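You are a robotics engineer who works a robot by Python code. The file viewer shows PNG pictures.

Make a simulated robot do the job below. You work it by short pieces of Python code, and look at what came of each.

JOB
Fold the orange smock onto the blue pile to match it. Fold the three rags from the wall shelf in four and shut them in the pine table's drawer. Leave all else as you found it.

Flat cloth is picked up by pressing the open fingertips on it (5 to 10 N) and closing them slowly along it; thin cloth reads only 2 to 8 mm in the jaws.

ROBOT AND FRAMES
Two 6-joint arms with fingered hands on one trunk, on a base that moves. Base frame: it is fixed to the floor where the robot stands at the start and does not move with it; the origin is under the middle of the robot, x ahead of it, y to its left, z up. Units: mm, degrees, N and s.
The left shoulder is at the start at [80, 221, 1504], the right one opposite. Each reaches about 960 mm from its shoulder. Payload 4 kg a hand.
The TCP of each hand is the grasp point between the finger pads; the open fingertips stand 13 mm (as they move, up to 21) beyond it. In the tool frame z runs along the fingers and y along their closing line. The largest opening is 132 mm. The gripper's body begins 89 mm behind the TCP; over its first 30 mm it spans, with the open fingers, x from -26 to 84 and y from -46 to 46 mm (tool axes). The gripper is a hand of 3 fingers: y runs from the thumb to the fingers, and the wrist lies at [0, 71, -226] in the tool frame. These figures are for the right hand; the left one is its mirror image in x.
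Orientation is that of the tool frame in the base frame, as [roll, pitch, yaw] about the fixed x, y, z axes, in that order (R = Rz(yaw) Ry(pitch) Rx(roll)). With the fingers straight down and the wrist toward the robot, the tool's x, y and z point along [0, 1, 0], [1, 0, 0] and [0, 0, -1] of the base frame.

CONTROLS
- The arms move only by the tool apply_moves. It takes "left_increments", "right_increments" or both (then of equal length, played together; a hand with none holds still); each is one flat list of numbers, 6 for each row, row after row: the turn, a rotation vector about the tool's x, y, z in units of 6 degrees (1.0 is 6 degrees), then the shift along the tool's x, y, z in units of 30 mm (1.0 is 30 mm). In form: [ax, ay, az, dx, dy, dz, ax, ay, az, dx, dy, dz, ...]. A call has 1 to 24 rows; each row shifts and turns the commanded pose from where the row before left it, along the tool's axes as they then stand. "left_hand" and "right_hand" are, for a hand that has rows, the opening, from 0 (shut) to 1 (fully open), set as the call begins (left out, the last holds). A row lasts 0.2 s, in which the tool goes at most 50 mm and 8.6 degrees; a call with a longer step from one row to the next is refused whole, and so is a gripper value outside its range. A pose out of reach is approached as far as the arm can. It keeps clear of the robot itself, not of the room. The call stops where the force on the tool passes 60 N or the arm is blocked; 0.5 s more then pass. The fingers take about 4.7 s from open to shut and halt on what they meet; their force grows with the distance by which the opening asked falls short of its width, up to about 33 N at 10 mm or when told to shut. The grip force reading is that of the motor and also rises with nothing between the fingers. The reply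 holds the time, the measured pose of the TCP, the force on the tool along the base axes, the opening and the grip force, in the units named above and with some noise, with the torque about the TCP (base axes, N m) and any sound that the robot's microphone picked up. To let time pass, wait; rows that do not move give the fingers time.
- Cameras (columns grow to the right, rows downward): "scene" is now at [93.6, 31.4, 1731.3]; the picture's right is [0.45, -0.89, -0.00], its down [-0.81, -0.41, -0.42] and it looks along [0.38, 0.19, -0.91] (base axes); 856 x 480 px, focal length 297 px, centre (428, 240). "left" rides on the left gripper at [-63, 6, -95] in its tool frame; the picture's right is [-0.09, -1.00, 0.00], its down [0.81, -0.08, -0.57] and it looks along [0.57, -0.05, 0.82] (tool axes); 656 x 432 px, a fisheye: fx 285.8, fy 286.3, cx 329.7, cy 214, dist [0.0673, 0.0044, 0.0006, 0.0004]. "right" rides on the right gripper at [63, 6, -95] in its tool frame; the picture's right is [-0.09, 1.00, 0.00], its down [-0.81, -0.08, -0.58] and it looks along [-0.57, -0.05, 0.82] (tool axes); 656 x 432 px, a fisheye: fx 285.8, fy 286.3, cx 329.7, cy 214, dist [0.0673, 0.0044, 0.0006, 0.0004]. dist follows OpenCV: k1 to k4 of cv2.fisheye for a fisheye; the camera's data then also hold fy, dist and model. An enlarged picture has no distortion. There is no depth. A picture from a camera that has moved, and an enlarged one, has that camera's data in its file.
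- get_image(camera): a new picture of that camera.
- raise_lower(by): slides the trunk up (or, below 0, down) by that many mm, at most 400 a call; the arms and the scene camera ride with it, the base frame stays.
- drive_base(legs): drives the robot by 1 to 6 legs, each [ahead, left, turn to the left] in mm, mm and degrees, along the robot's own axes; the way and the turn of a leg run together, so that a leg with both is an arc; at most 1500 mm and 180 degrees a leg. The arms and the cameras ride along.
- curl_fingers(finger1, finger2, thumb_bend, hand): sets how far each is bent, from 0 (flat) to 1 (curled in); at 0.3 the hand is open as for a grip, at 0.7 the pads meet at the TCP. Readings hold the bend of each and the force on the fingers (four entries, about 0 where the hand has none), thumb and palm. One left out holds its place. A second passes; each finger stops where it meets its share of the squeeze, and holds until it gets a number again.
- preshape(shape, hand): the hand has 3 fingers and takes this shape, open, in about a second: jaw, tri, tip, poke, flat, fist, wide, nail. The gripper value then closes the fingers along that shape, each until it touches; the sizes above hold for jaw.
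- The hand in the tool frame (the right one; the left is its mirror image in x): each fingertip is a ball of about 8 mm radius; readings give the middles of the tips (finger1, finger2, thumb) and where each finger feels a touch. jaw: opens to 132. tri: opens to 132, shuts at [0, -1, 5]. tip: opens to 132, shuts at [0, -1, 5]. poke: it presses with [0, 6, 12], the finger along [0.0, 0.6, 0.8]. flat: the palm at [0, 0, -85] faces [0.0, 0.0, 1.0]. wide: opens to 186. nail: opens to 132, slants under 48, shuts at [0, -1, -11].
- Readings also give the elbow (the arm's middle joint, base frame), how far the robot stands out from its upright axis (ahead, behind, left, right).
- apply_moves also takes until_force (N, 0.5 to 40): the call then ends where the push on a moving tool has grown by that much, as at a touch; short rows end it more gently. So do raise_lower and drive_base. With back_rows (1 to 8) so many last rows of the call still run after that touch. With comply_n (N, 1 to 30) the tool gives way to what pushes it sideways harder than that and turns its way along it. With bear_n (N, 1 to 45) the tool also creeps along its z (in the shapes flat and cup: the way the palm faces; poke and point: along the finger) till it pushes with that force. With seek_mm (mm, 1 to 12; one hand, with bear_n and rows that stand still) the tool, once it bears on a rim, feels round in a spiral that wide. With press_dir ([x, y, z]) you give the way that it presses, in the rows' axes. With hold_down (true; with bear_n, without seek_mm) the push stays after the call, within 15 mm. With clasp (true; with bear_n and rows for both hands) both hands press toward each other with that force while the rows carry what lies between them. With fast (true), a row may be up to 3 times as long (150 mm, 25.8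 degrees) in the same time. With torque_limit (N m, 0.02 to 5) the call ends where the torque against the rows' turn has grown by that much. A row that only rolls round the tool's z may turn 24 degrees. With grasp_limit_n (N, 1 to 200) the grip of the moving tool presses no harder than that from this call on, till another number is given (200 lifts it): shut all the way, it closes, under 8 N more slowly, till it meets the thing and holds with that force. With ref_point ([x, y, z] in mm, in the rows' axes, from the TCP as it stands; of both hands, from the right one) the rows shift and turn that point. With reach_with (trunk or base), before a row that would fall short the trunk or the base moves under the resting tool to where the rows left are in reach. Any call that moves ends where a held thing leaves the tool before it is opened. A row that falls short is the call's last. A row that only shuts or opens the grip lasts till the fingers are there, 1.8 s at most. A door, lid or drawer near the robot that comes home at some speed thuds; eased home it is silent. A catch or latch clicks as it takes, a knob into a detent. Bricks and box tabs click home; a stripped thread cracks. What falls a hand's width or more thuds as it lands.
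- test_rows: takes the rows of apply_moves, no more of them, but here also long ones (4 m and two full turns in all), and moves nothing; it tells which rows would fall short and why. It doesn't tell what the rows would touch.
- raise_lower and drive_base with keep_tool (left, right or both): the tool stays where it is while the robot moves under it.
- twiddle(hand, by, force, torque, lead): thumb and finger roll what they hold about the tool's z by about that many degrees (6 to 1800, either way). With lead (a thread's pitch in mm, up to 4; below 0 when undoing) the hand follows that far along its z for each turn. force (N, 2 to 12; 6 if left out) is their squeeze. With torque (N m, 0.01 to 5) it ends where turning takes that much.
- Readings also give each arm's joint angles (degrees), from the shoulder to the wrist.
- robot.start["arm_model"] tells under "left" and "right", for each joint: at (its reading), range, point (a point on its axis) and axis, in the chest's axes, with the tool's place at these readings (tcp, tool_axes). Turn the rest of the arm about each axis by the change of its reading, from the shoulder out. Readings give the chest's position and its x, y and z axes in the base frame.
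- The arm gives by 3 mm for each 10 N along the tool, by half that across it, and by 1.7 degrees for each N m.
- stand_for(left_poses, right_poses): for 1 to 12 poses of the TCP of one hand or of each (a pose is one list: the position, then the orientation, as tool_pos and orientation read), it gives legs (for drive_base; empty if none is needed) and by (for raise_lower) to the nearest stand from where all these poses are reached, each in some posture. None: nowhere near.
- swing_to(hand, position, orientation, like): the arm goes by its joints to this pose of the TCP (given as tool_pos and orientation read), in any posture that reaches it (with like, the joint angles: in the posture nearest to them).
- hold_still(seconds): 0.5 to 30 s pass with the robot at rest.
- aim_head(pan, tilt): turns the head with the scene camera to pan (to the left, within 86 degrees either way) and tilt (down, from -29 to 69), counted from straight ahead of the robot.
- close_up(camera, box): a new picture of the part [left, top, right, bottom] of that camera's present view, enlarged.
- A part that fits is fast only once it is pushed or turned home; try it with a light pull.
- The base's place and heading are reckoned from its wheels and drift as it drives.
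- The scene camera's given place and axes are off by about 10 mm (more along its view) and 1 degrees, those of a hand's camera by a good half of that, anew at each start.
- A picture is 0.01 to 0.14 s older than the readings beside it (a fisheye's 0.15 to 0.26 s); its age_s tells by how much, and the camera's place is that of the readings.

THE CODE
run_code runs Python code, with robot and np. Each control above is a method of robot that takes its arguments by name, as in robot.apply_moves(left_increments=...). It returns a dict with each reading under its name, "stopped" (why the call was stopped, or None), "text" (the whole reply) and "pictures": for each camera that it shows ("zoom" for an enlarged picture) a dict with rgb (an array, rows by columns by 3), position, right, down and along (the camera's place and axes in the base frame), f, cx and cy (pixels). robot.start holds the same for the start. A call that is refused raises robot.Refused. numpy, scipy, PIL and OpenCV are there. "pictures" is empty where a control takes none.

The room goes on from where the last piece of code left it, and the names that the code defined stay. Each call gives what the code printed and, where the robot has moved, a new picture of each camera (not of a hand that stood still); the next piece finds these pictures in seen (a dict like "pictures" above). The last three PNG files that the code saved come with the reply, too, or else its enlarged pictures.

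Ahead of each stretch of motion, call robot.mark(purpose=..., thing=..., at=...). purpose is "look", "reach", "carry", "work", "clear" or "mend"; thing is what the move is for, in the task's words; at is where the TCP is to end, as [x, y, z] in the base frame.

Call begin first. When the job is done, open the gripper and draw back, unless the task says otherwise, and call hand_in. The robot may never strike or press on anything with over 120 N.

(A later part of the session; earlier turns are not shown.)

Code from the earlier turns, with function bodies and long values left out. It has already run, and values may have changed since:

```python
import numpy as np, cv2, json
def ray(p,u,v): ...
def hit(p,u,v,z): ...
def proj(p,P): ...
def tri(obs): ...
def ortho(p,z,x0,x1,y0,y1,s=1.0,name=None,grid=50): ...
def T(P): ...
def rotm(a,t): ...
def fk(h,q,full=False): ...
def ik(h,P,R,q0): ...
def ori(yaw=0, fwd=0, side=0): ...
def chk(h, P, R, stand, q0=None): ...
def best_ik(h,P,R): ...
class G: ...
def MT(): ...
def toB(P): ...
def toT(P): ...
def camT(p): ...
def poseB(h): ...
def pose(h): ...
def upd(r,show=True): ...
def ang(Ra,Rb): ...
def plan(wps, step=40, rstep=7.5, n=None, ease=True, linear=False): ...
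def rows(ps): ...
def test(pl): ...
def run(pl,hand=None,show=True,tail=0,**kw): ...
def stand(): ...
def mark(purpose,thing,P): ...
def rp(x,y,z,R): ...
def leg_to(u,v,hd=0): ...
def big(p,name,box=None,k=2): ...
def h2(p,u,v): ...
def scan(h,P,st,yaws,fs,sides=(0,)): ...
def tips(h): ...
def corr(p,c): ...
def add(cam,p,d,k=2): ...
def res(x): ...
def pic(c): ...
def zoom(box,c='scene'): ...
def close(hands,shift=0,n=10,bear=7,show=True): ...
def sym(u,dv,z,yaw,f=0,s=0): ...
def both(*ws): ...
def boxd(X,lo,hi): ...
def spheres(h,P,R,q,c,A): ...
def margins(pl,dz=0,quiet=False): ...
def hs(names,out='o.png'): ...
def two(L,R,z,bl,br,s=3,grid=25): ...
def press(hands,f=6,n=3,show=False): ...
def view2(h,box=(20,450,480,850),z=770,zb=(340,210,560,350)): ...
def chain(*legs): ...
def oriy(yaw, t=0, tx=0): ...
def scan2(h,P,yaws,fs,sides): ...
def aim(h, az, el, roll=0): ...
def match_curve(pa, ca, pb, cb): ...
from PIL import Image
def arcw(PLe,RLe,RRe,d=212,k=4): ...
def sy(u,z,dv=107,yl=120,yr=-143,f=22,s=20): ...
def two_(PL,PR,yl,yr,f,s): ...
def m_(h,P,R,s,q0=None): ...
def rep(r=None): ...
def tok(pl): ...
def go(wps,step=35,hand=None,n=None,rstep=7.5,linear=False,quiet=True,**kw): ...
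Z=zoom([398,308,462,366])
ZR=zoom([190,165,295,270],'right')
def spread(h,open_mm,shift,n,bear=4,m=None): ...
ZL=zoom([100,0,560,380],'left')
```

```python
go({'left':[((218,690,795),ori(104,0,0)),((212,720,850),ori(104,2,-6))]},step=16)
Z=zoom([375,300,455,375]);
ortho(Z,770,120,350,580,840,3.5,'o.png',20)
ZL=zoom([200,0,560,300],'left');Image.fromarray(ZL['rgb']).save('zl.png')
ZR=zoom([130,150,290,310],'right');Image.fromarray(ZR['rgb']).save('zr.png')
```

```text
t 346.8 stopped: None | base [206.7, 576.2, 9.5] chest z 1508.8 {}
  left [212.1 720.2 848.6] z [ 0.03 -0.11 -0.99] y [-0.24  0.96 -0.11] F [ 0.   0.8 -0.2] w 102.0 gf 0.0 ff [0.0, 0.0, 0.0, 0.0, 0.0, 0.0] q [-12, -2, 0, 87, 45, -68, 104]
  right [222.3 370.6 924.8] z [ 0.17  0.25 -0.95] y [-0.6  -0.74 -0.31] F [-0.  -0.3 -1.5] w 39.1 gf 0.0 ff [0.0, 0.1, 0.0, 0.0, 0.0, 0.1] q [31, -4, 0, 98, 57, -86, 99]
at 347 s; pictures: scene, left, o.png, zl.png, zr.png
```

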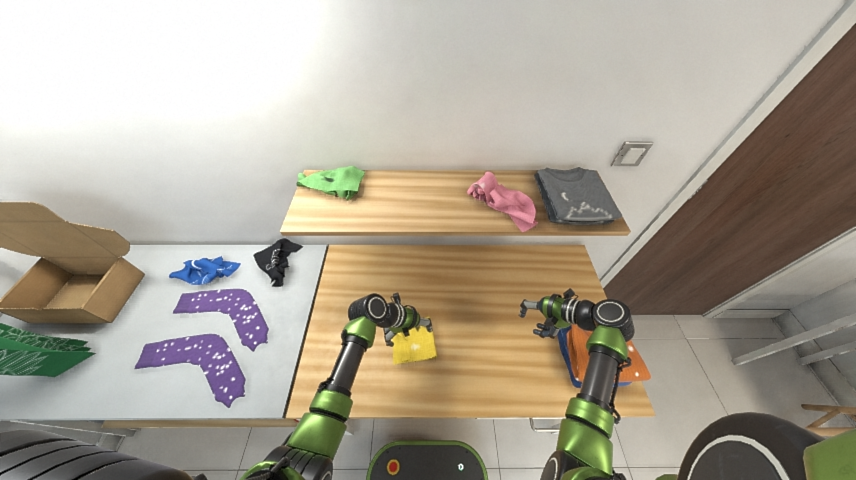

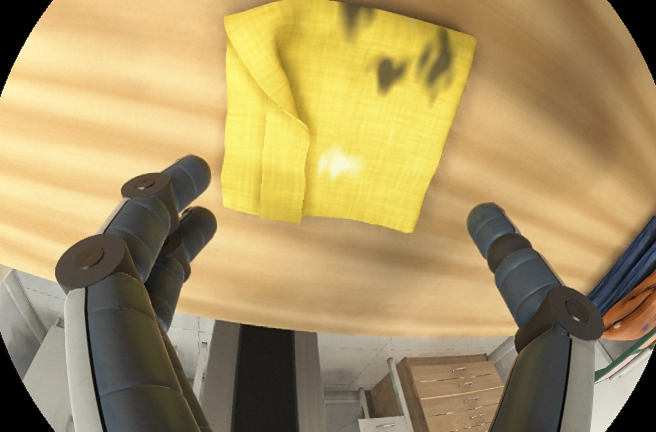

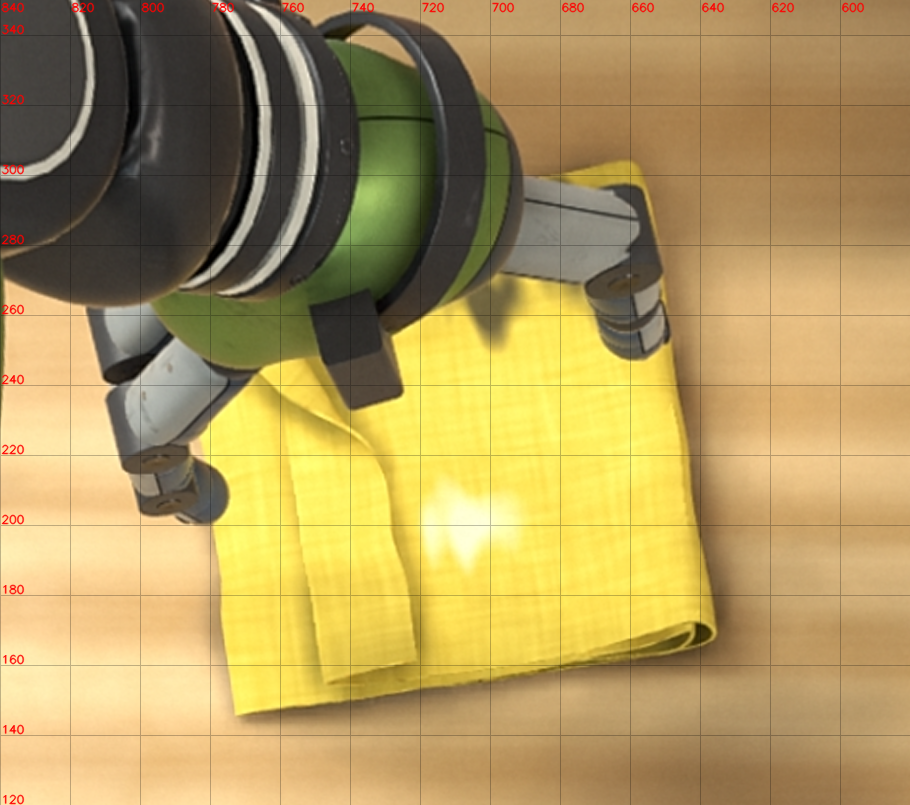

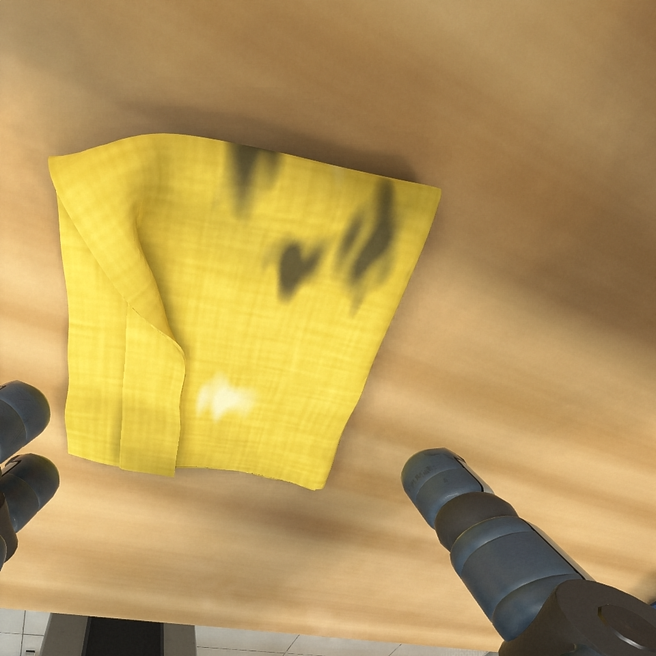

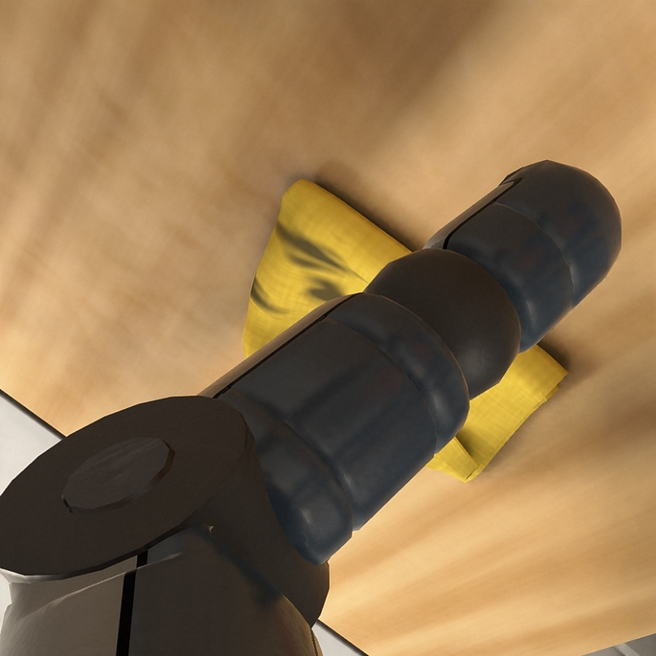

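```python
L=pic('left');ortho(L,768,130,320,610,830,4,'o.png',20)
def cpl(wl,wr,step=30):
    pl=plan({'left':wl,'right':wr},step=step);margins(pl);print(tok(pl));return pl
pl=cpl([((200,735,830),ori(100,0,-20)),((192,722,786),ori(100,0,-28))],[((205,560,860),ori(-150,6,22)),((196,662,790),ori(-165,0,28))])
```

```text
left margins [46, 45, 44, 42, 41, 40, 39, 38, 38, 38, 39, 39, 39] end q [1, 3, 61, 72, -75, 73] shelf 131 table 16 dq 4
right margins [31, 35, 40, 46, 48, 49, 44, 38, 31, 24, 18, 13, 10] end q [-18, -5, 75, 43, -25, 161] shelf 128 table 39 dq 6
arm-arm 25
True
at 347 s; pictures: scene, o.png
```

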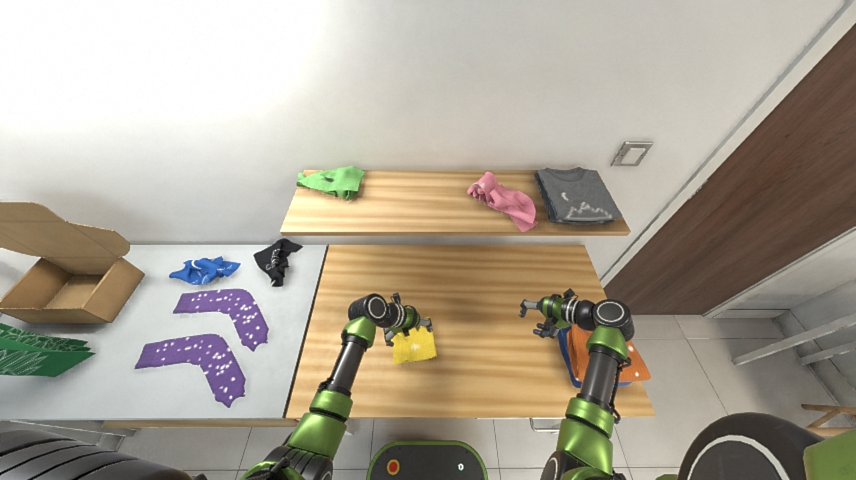

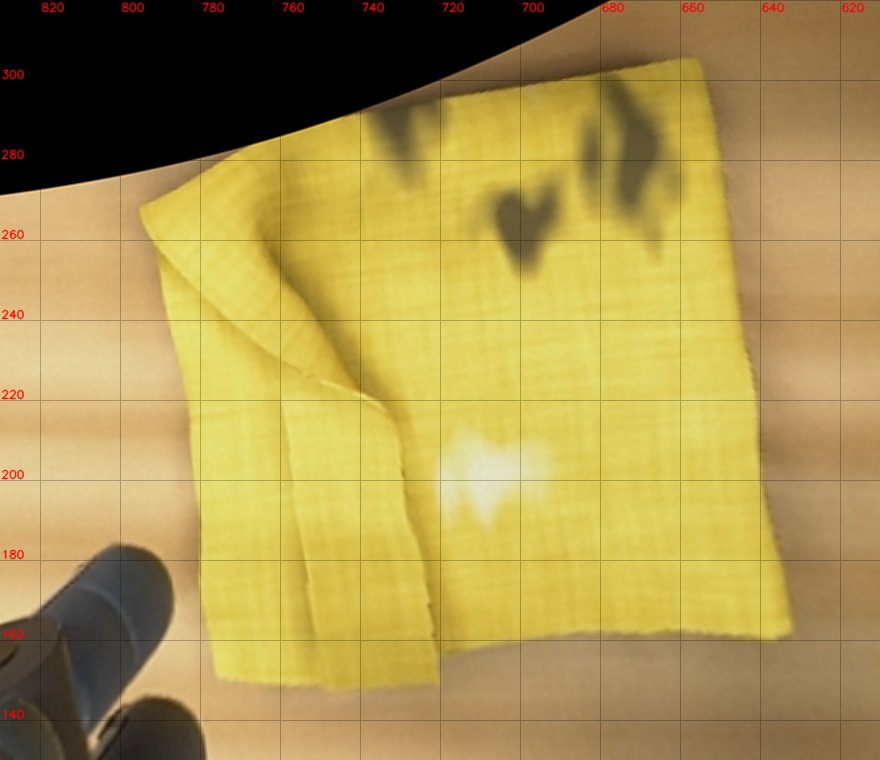

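```python
def tipoff(h,R,op):
    y=op/2+8.5
    T=np.array([[12,y,5],[-12,y,5],[0,-y,4]],float)
    return (R@T.T).T
RL=ori(98,0,-24);RR=ori(-160,0,28)
oL=tipoff('left',RL,12);oR=tipoff('right',RR,12)
print(oL.round(1),oR.round(1))
PL=np.array([176,731,768+8+6])-oL[:2].mean(0)
i=np.argmin(oR[:,2]);PR=np.array([190,664,767+8+6])-oR[i]
print(PL,PR)
mark('mend','yellow rag',PL)
w={'left':[((196,735,835),ori(100,0,-16)),(PL+[2,4,28],RL),(PL,RL)],'right':[((205,520,875),ori(-145,6,22)),(PR+[2,-22,32],RR),(PR,RR)]}
go(w,step=22,hand={'left':0.09,'right':0.09},quiet=False)
print(tips('left'),tips('right'))
L=pic('left');ortho(L,768,130,320,610,830,4,'o.png',20)
```

```text
[[-13.9   9.6  -9.7]
 [  9.9  12.6 -11.1]
 [  2.  -14.7   2.2]] [[ -9.5 -12.  -12. ]
 [-17.7   7.9  -1.4]
 [ 13.6   6.3  -1.2]]
[178.01800996 719.91618722 792.40801278] [199.52130128 675.98782924 793.03689213]
left margins [46, 45, 44, 43, 43, 42, 41, 40, 39, 39, 39, 38, 38, 38, 38, 38, 40, 40] end q [-2, 0, 68, 68, -74, 76] shelf 132 table 27 dq 3
right margins [30, 33, 36, 40, 44, 48, 49, 50, 46, 42, 37, 31, 26, 21, 16, 15, 17, 18] end q [-19, -4, 74, 49, -26, 153] shelf 128 table 40 dq 5
arm-arm 7
t 351.6 stopped: None | base [206.7, 576.2, 9.5] chest z 1508.8 {}
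  left [178.5 719.4 792.2] z [-0.   -0.41 -0.91] y [-0.14  0.9  -0.4 ] F [-0.6  0.9  0.5] w 12.0 gf 0.1 ff [0.0, 0.0, 0.1, 0.1, 0.1, 0.0] q [-2, 0, 0, 68, 68, -74, 76]
  right [199.5 677.  794.1] z [ 0.    0.47 -0.88] y [-0.94 -0.3  -0.16] F [ 0.5 -0.2 -0.1] w 11.2 gf 0.1 ff [0.0, 0.0, 0.0, 0.1, 0.0, 0.1] q [-19, -4, 0, 75, 49, -26, 153]
[[188.83724098 731.09733081 781.17160167]
 [164.68471745 728.23875272 783.25586129]
 [180.74900544 703.73762432 794.47073348]] [[190.58225621 665.15453533 782.58855882]
 [182.44806283 684.58228735 792.55787922]
 [213.8546788  683.22702403 793.38112567]]
at 352 s; pictures: scene, right, left, o.png
```

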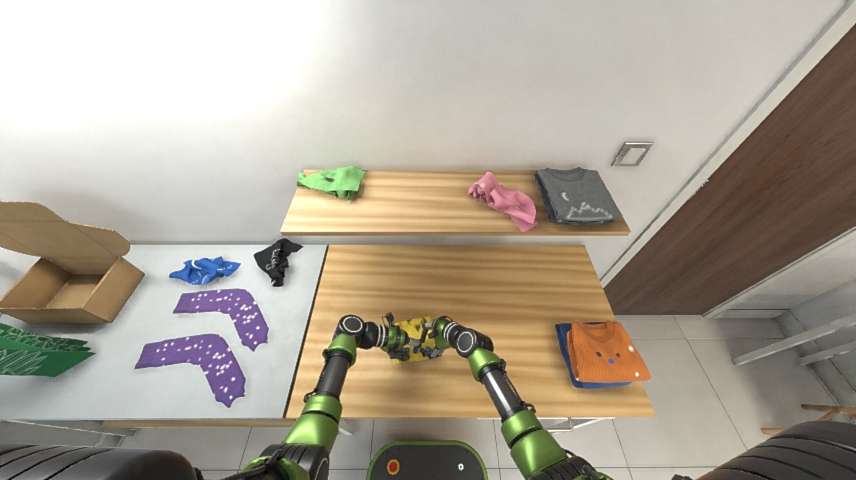

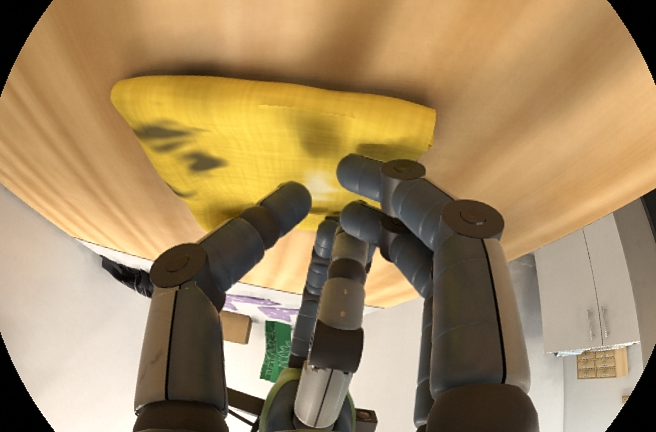

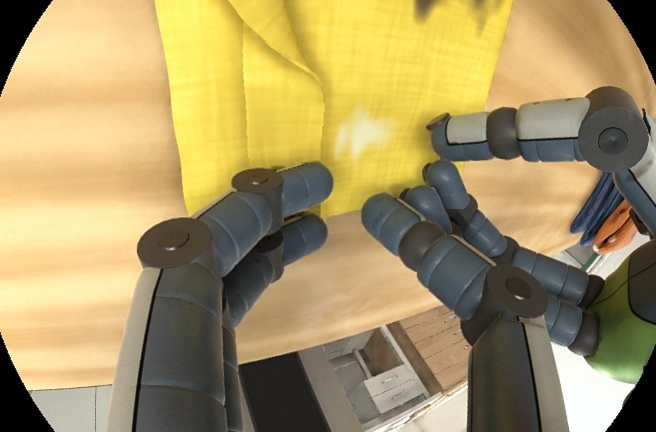

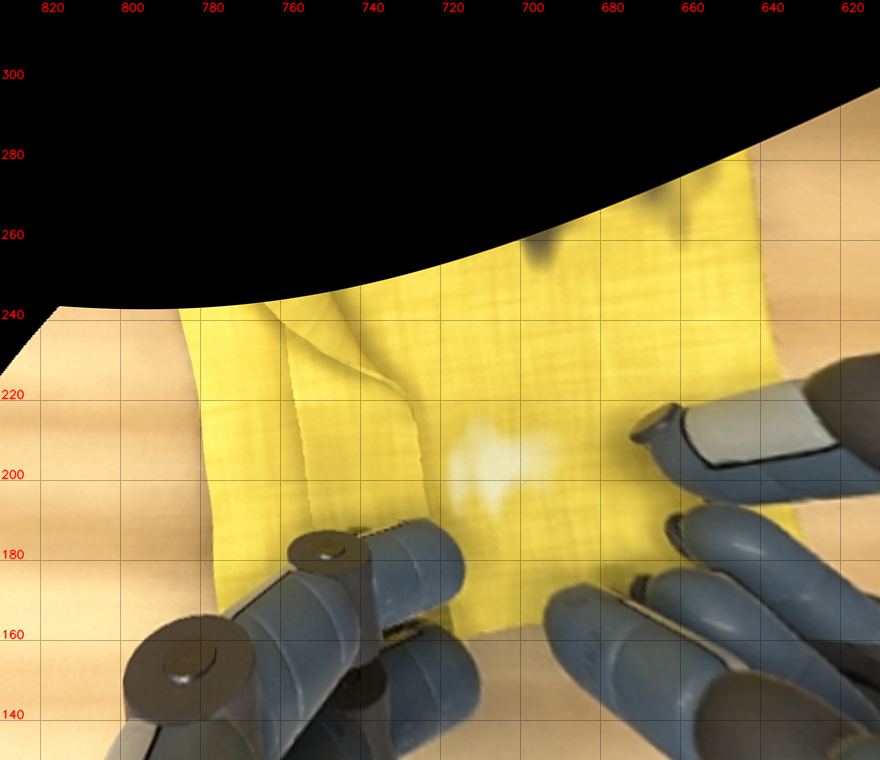

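```python
def vpress(h,f,n=4,hold=False,d=None,show=True):
    P,R=pose(h);pd=(R.T@np.array([0,0,-1.0])).tolist()
    Rr=np.zeros((n,6))
    if d is not None:Rr[:,3:]=R.T@np.array(d,float)/n/30
    k={h+'_increments':Rr.ravel().tolist()}
    if hold:k['hold_down']=True
    return upd(robot.apply_moves(bear_n=f,press_dir=pd,**k),show)
r=vpress('right',9,n=5,hold=True)
if r['right_force'][2]<5:r=vpress('right',9,n=3,hold=True)
r=vpress('left',2.5,n=4)
print(tips('left'),tips('right'))
```

```text
t 353.2 stopped: None | base [206.6, 576.2, 9.5] chest z 1509.0 {}
  left [178.3 719.3 792.2] z [-0.   -0.41 -0.91] y [-0.14  0.9  -0.4 ] F [-0.6  1.   0. ] w 12.0 gf 0.1 ff [0.0, 0.1, 0.0, 0.0, 0.0, 0.0] q [-2, 0, 0, 68, 68, -74, 76]
  right [199.8 676.4 780.4] z [ 0.    0.47 -0.88] y [-0.94 -0.3  -0.16] F [-3.2 -0.7 11.9] w 11.8 gf 0.1 ff [0.1, 0.0, 0.0, 0.0, 0.0, 0.0] q [-19, -3, 0, 71, 53, -24, 148]
t 354.6 stopped: None | base [206.7, 576.2, 9.5] chest z 1508.8 {}
  left [177.9 719.6 788.9] z [-0.   -0.41 -0.91] y [-0.14  0.9  -0.4 ] F [-0.6  1.5  0.4] w 12.0 gf 0.0 ff [0.0, 0.0, 0.1, 0.0, 0.0, 0.1] q [-2, 0, 0, 68, 68, -74, 76]
  right [201.3 676.1 782.8] z [ 0.    0.47 -0.88] y [-0.94 -0.3  -0.16] F [ 0.6 -0.3  9.1] w 10.4 gf 0.1 ff [0.0, 0.0, 0.0, 0.0, 0.1, 0.0] q [-19, -3, 0, 72, 52, -24, 149]
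[[188.16260316 731.30914157 777.87160167]
 [164.01007962 728.45056349 779.95586129]
 [180.07436761 703.94943509 791.17073348]] [[193.19022935 664.59034582 771.24288284]
 [184.338118   683.69662678 781.25787922]
 [215.74232075 682.28655066 782.08112567]]
at 355 s; pictures: scene, right, left
```

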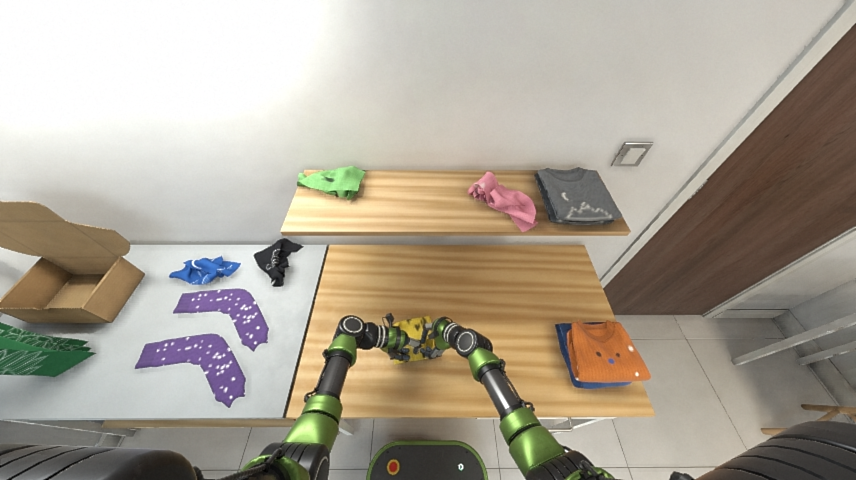

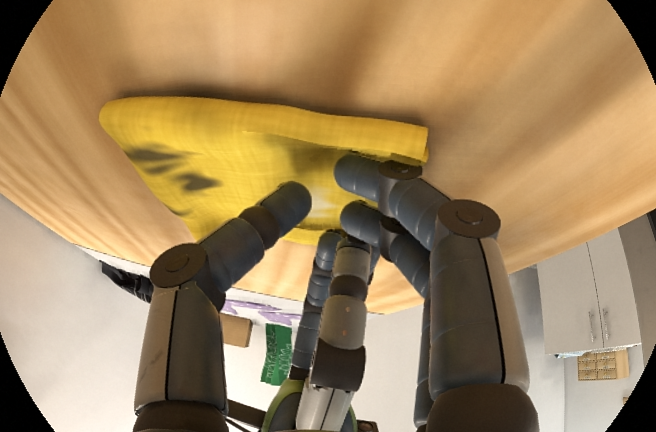

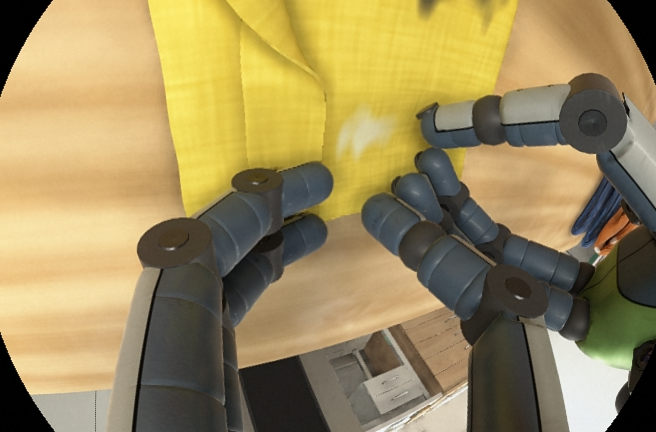

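```python
P,R=pose('left')
pl=plan({'left':[((179,720,783.5),ori(98,4.5,-24))]},n=2);r=run(pl)
r=vpress('left',2.5,n=11,d=(-6,52,0))
print(tips('left'),tips('right'))
L=pic('left');ortho(L,768,130,320,610,830,4,'o.png',20)
```

```text
t 355.6 stopped: None | base [206.7, 576.2, 9.5] chest z 1508.9 {}
  left [178.7 720.  784.2] z [ 0.08 -0.41 -0.91] y [-0.14  0.9  -0.41] F [-1.2  0.9  1.8] w 12.0 gf 0.1 ff [0.0, 0.1, 0.0, 0.0, 0.0, 0.0] q [-2, -2, 0, 69, 70, -70, 71]
  right [201.7 676.3 782.8] z [ 0.    0.47 -0.88] y [-0.94 -0.3  -0.17] F [1.4 0.2 8.3] w 10.8 gf 0.0 ff [0.1, 0.1, 0.0, 0.1, 0.0, 0.0] q [-19, -3, 0, 72, 52, -24, 149]
t 358.4 stopped: None | base [206.7, 576.2, 9.5] chest z 1508.9 {}
  left [173.1 772.1 781.3] z [ 0.08 -0.4  -0.91] y [-0.14  0.9  -0.41] F [-0.5  0.8  0.3] w 11.6 gf 0.0 ff [0.1, 0.0, 0.0, 0.0, 0.0, 0.0] q [7, -3, 0, 69, 67, -78, 68]
  right [202.1 676.5 782.8] z [ 0.    0.47 -0.88] y [-0.94 -0.3  -0.17] F [ 1.7 -0.3  9.3] w 11.2 gf 0.1 ff [0.0, 0.1, 0.0, 0.1, 0.0, 0.0] q [-19, -3, 0, 72, 52, -24, 149]
[[183.76349604 784.165695   771.09320975]
 [159.64376587 780.41677341 771.30345607]
 [175.68292544 756.49951655 783.74733748]] [[193.3973147  664.70561608 771.02060595]
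 [185.13400073 684.18958922 781.23786746]
 [216.53588692 682.75489346 782.1057339 ]]
at 358 s; pictures: scene, left, o.png
```

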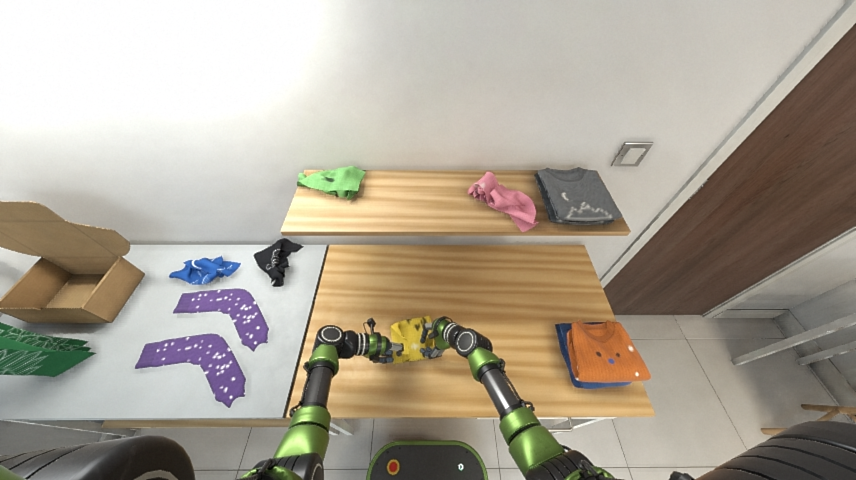

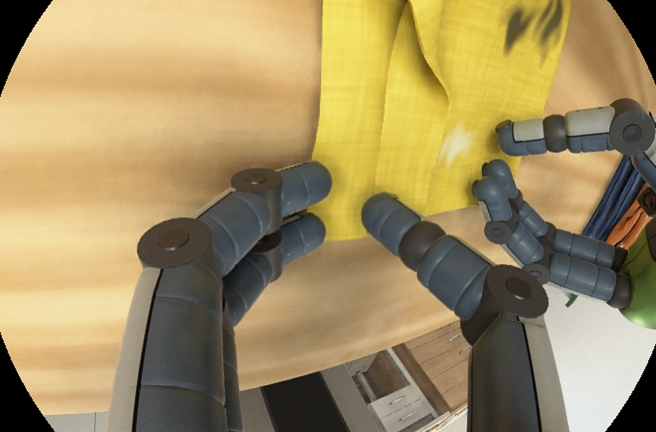

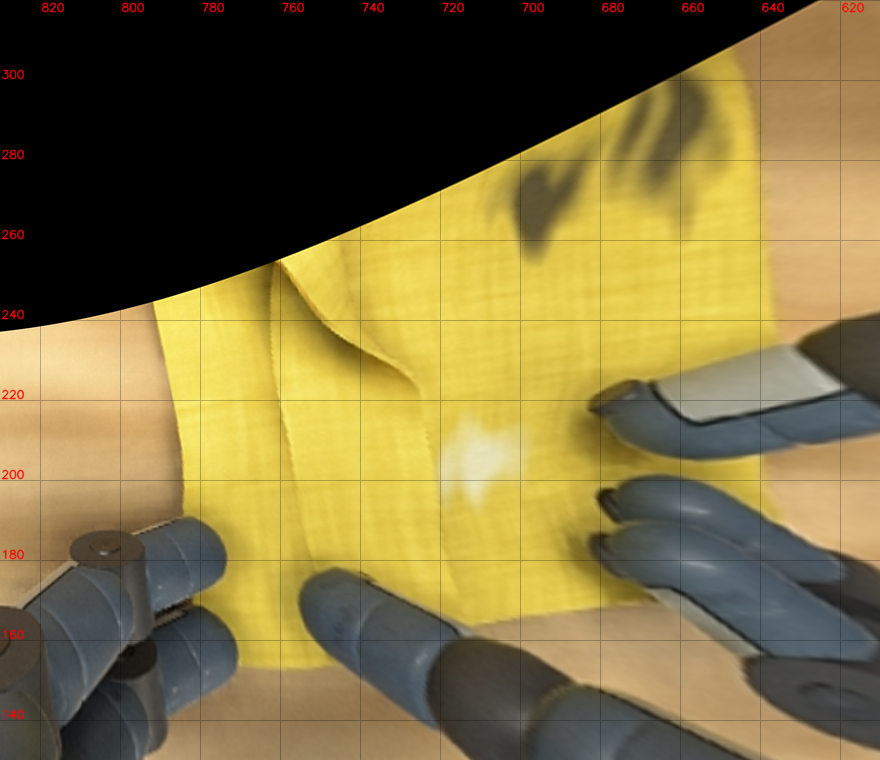

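```python
ZL=zoom([340,0,480,130],'left');Image.fromarray(ZL['rgb']).save('zl.png')
ZL2=zoom([320,120,480,260],'left');Image.fromarray(ZL2['rgb']).save('zl2.png')
Z=zoom([385,312,445,368]);Image.fromarray(Z['rgb']).save('z.png')
```

```text
at 358 s; pictures: zl.png, zl2.png, z.png
```

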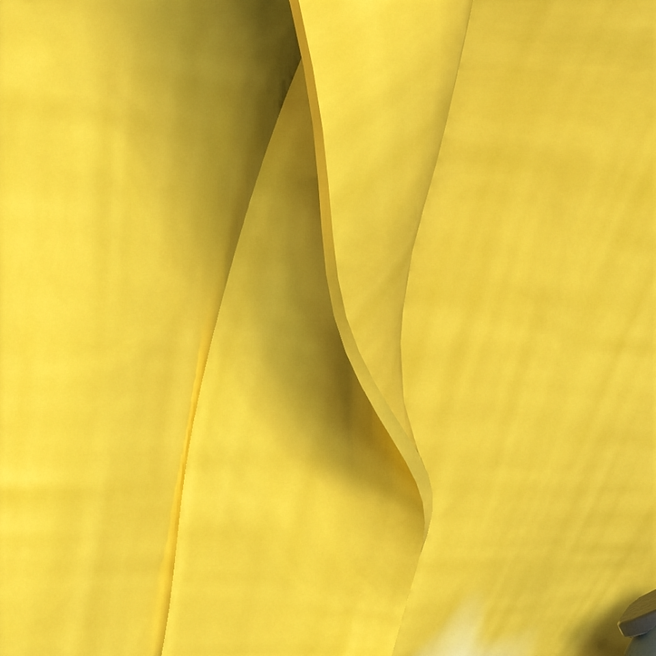

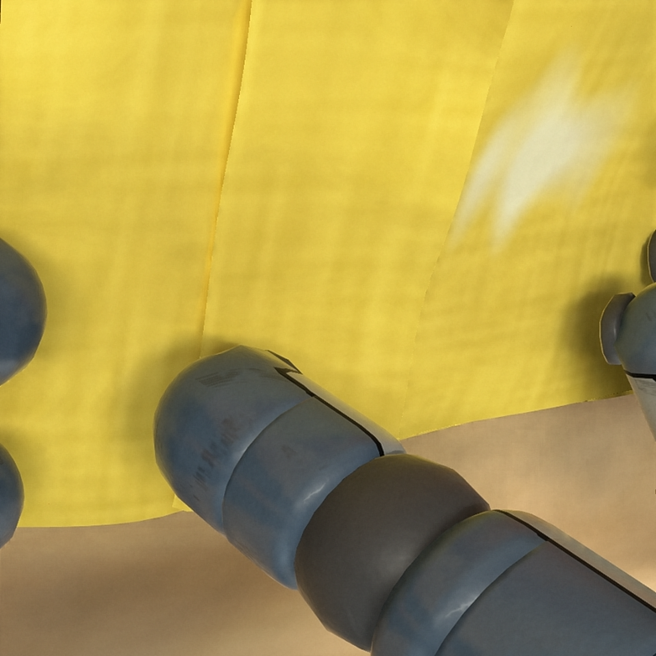

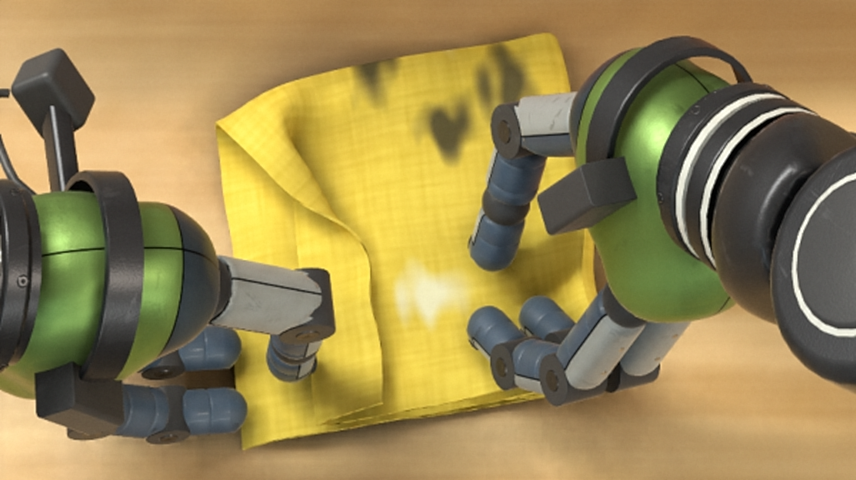

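```python
RL=ori(100,0,7);oT=tipoff('left',RL,58)[2]
def th(u,v,z):return (np.array([u,v,z])-oT,RL)
mark('mend','yellow rag',th(243,722,778)[0])
w={'left':[((176,778,812),ori(99,3,-18)),((210,775,828),ori(100,1,-4)),th(243,720,800),th(243,721,779)],
   'right':[((203,660,812),ori(-158,0,28)),((212,570,865),ori(-145,5,22)),((222,480,900),ori(-132,10,16)),((224,465,905),ori(-130,10,15))]}
go(w,step=24,hand={'left':58/132,'right':0.3},quiet=False)
print(tips('left'))
ZL=zoom([250,80,500,330],'left');Image.fromarray(ZL['rgb']).save('zl.png')
L=pic('left');ortho(L,768,130,320,610,830,4,'o.png',20)
ZR=zoom([120,120,280,280],'right');Image.fromarray(ZR['rgb']).save('zr.png')
```

```text
left margins [36, 36, 37, 38, 39, 40, 40, 41, 43, 44, 46, 48, 50] end q [-12, 7, 69, 33, -65, 100] shelf 105 table 27 dq 6
right margins [22, 21, 24, 28, 33, 38, 43, 48, 50, 49, 48, 46, 44] end q [16, -9, 99, 55, -70, 106] shelf 136 table 38 dq 5
arm-arm 60
t 361.5 stopped: None | base [206.7, 576.2, 9.5] chest z 1508.8 {}
  left [236.3 756.4 787.1] z [-0.    0.12 -0.99] y [-0.18  0.98  0.12] F [0.4 0.4 0.8] w 57.2 gf 0.0 ff [0.0, 0.0, 0.1, 0.0, 0.0, 0.0] q [-13, 6, 0, 69, 33, -65, 101]
  right [222.2 464.1 900.6] z [ 0.17  0.26 -0.95] y [-0.63 -0.71 -0.31] F [ 0.1  0.2 -0.7] w 39.3 gf 0.0 ff [0.0, 0.0, 0.1, 0.0, 0.0, 0.0] q [16, -9, 0, 99, 56, -70, 106]
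[[241.68680002 795.61283919 786.28955907]
 [217.51579462 791.74229335 784.76267561]
 [243.00724042 720.01099755 778.76706095]]
at 361 s; pictures: scene, right, left, zl.png, o.png, zr.png
```

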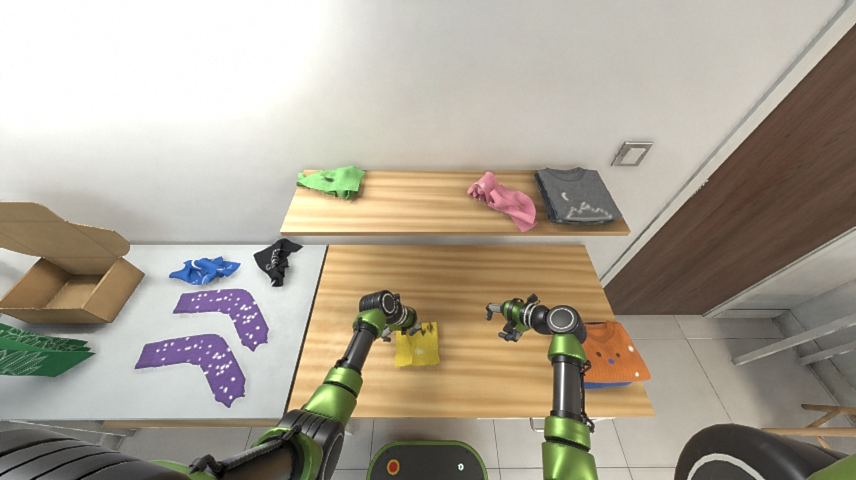

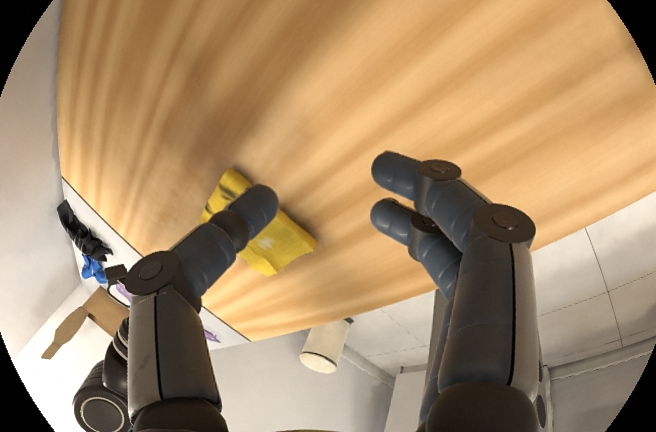

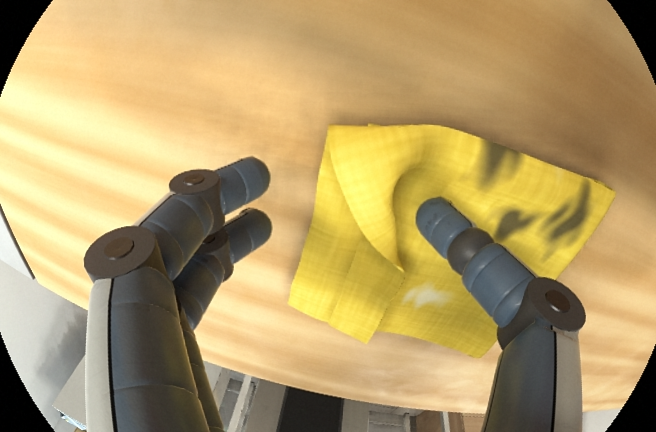

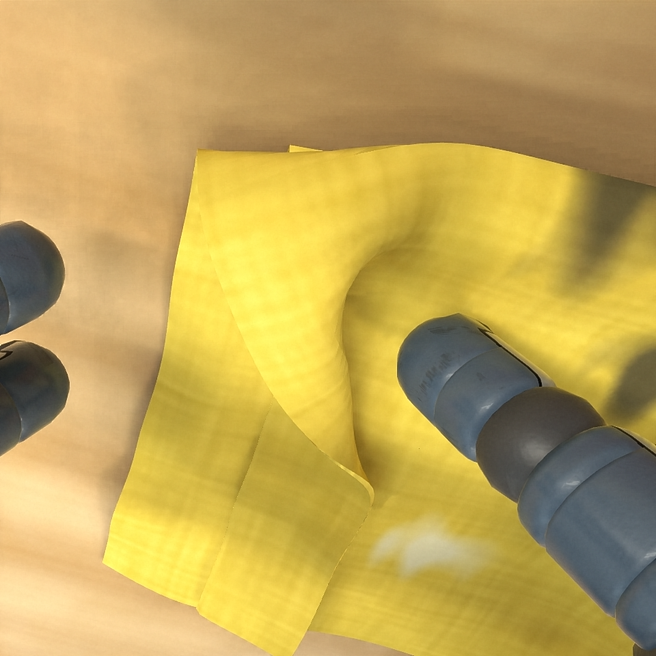

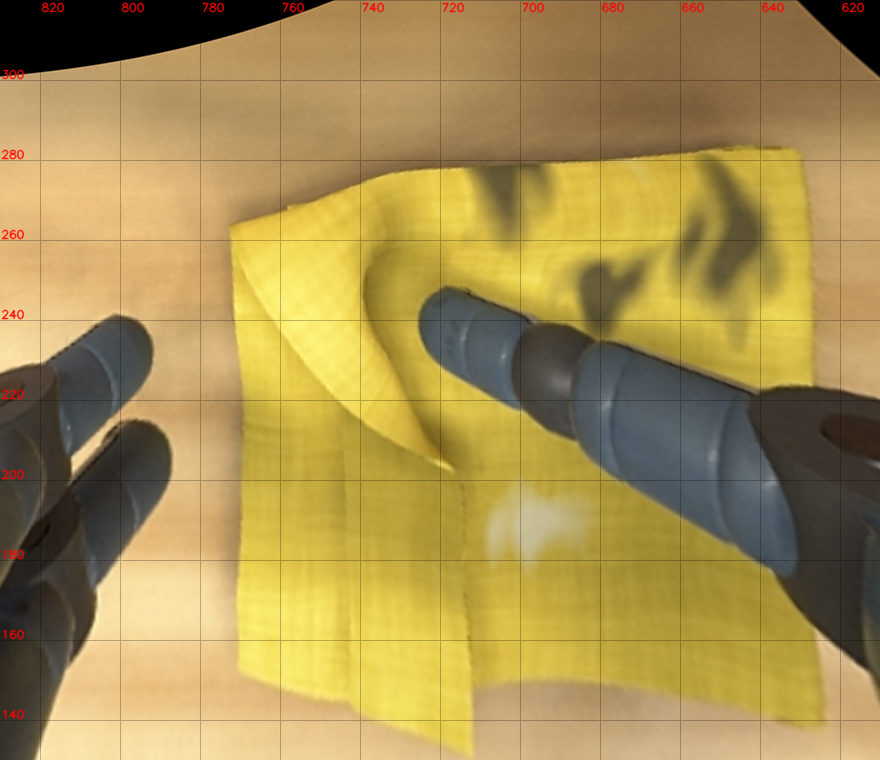

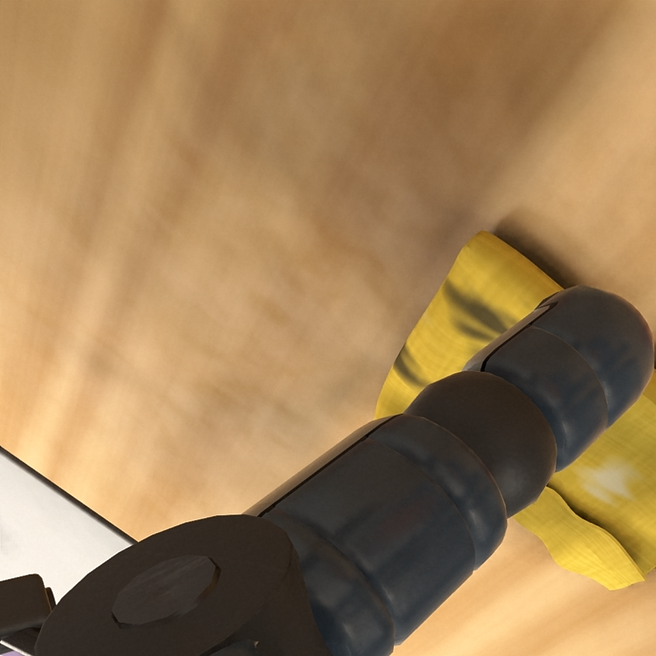

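```python
mark('mend','yellow rag',th(160,729,776)[0])
go({'left':[th(228,724,776),th(205,728,775.5),th(162,729,775.5)]},step=7)
ZL=zoom([250,80,500,330],'left');Image.fromarray(ZL['rgb']).save('zl.png')
L=pic('left');ortho(L,768,100,290,610,830,4,'o.png',20)
```

```text
t 364.7 stopped: None | base [206.7, 576.2, 9.5] chest z 1508.8 {}
  left [155.8 765.5 784.1] z [-0.    0.12 -0.99] y [-0.18  0.98  0.12] F [1.2 0.1 0.1] w 57.2 gf 0.1 ff [0.0, 0.1, 0.0, 0.0, 0.0, 0.1] q [-14, -6, 0, 83, 33, -65, 103]
  right [222.2 464.4 900.4] z [ 0.17  0.26 -0.95] y [-0.64 -0.71 -0.3 ] F [ 0.3  0.1 -0.7] w 39.3 gf 0.0 ff [0.0, 0.1, 0.1, 0.1, 0.0, 0.0] q [16, -9, 0, 99, 56, -70, 106]
at 365 s; pictures: scene, left, zl.png, o.png
```

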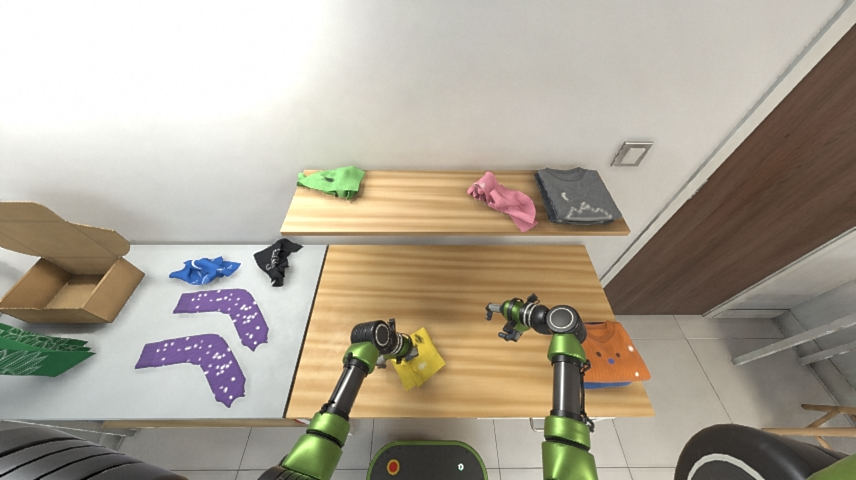

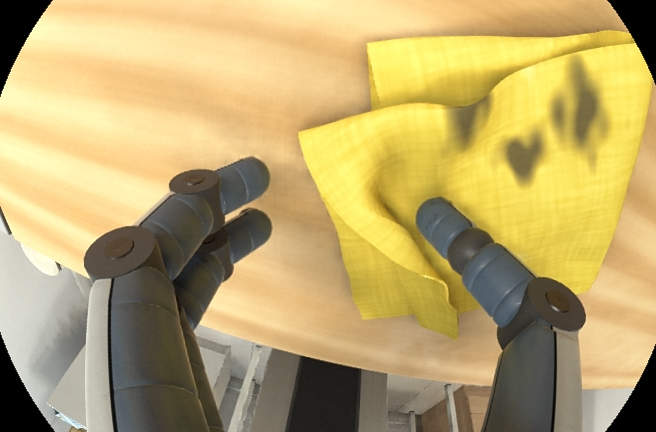

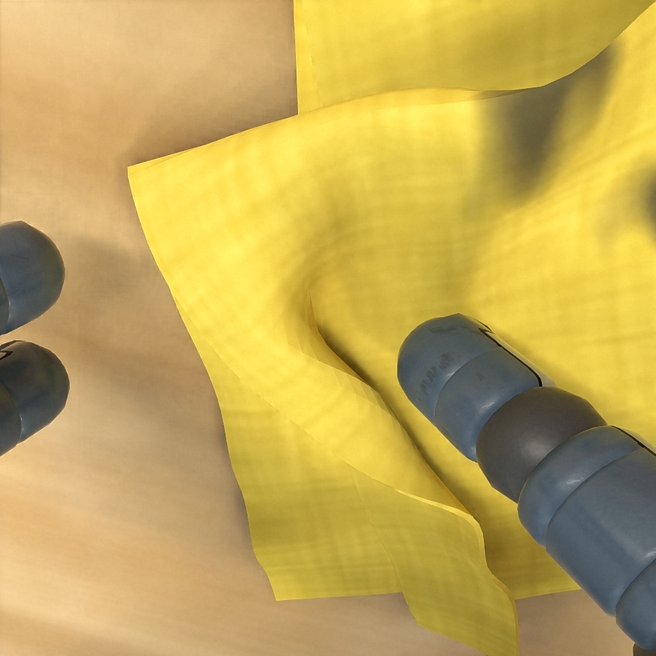

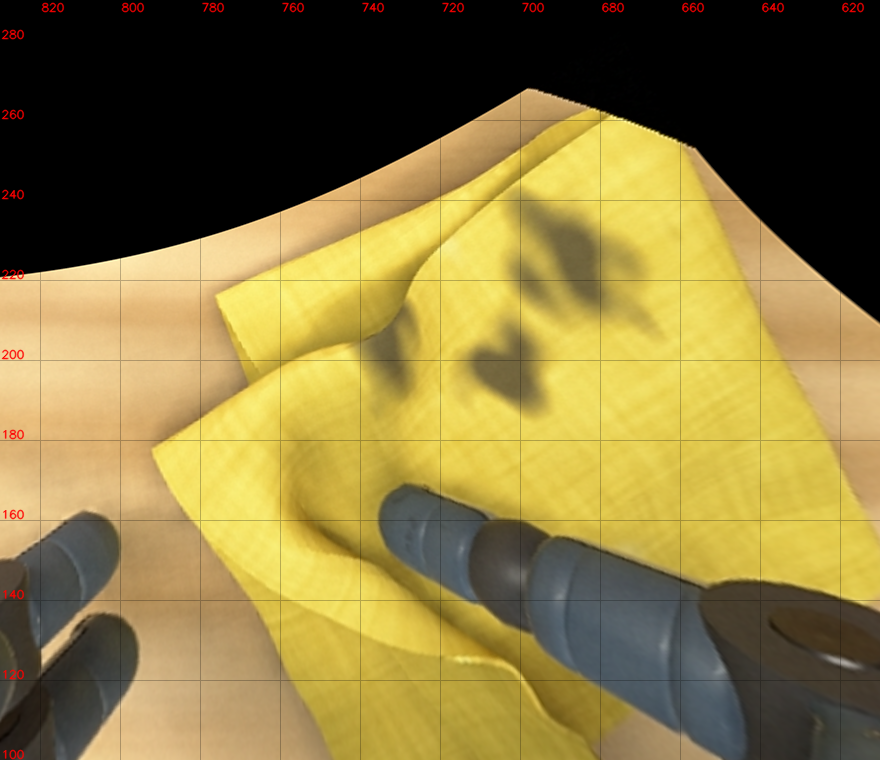

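```python
mark('mend','yellow rag',th(215,726,776)[0])
go({'left':[th(212,724,775.5)]},step=9)
ZL=zoom([250,40,620,380],'left');Image.fromarray(ZL['rgb']).save('zl.png')
L=pic('left');ortho(L,768,100,290,610,830,4,'o.png',20)
```

```text
t 366.7 stopped: None | base [206.7, 576.2, 9.5] chest z 1508.8 {}
  left [205.1 759.8 784. ] z [-0.    0.12 -0.99] y [-0.17  0.98  0.12] F [ 0.1 -0.   0.7] w 57.2 gf 0.1 ff [0.0, 0.0, 0.1, 0.0, 0.0, 0.0] q [-13, 2, 0, 75, 33, -65, 101]
  right [222.1 464.3 900.4] z [ 0.17  0.26 -0.95] y [-0.64 -0.71 -0.3 ] F [ 0.   0.1 -1. ] w 39.3 gf 0.1 ff [0.0, 0.1, 0.1, 0.1, 0.0, 0.0] q [16, -9, 0, 99, 56, -70, 106]
at 367 s; pictures: scene, left, zl.png, o.png
```

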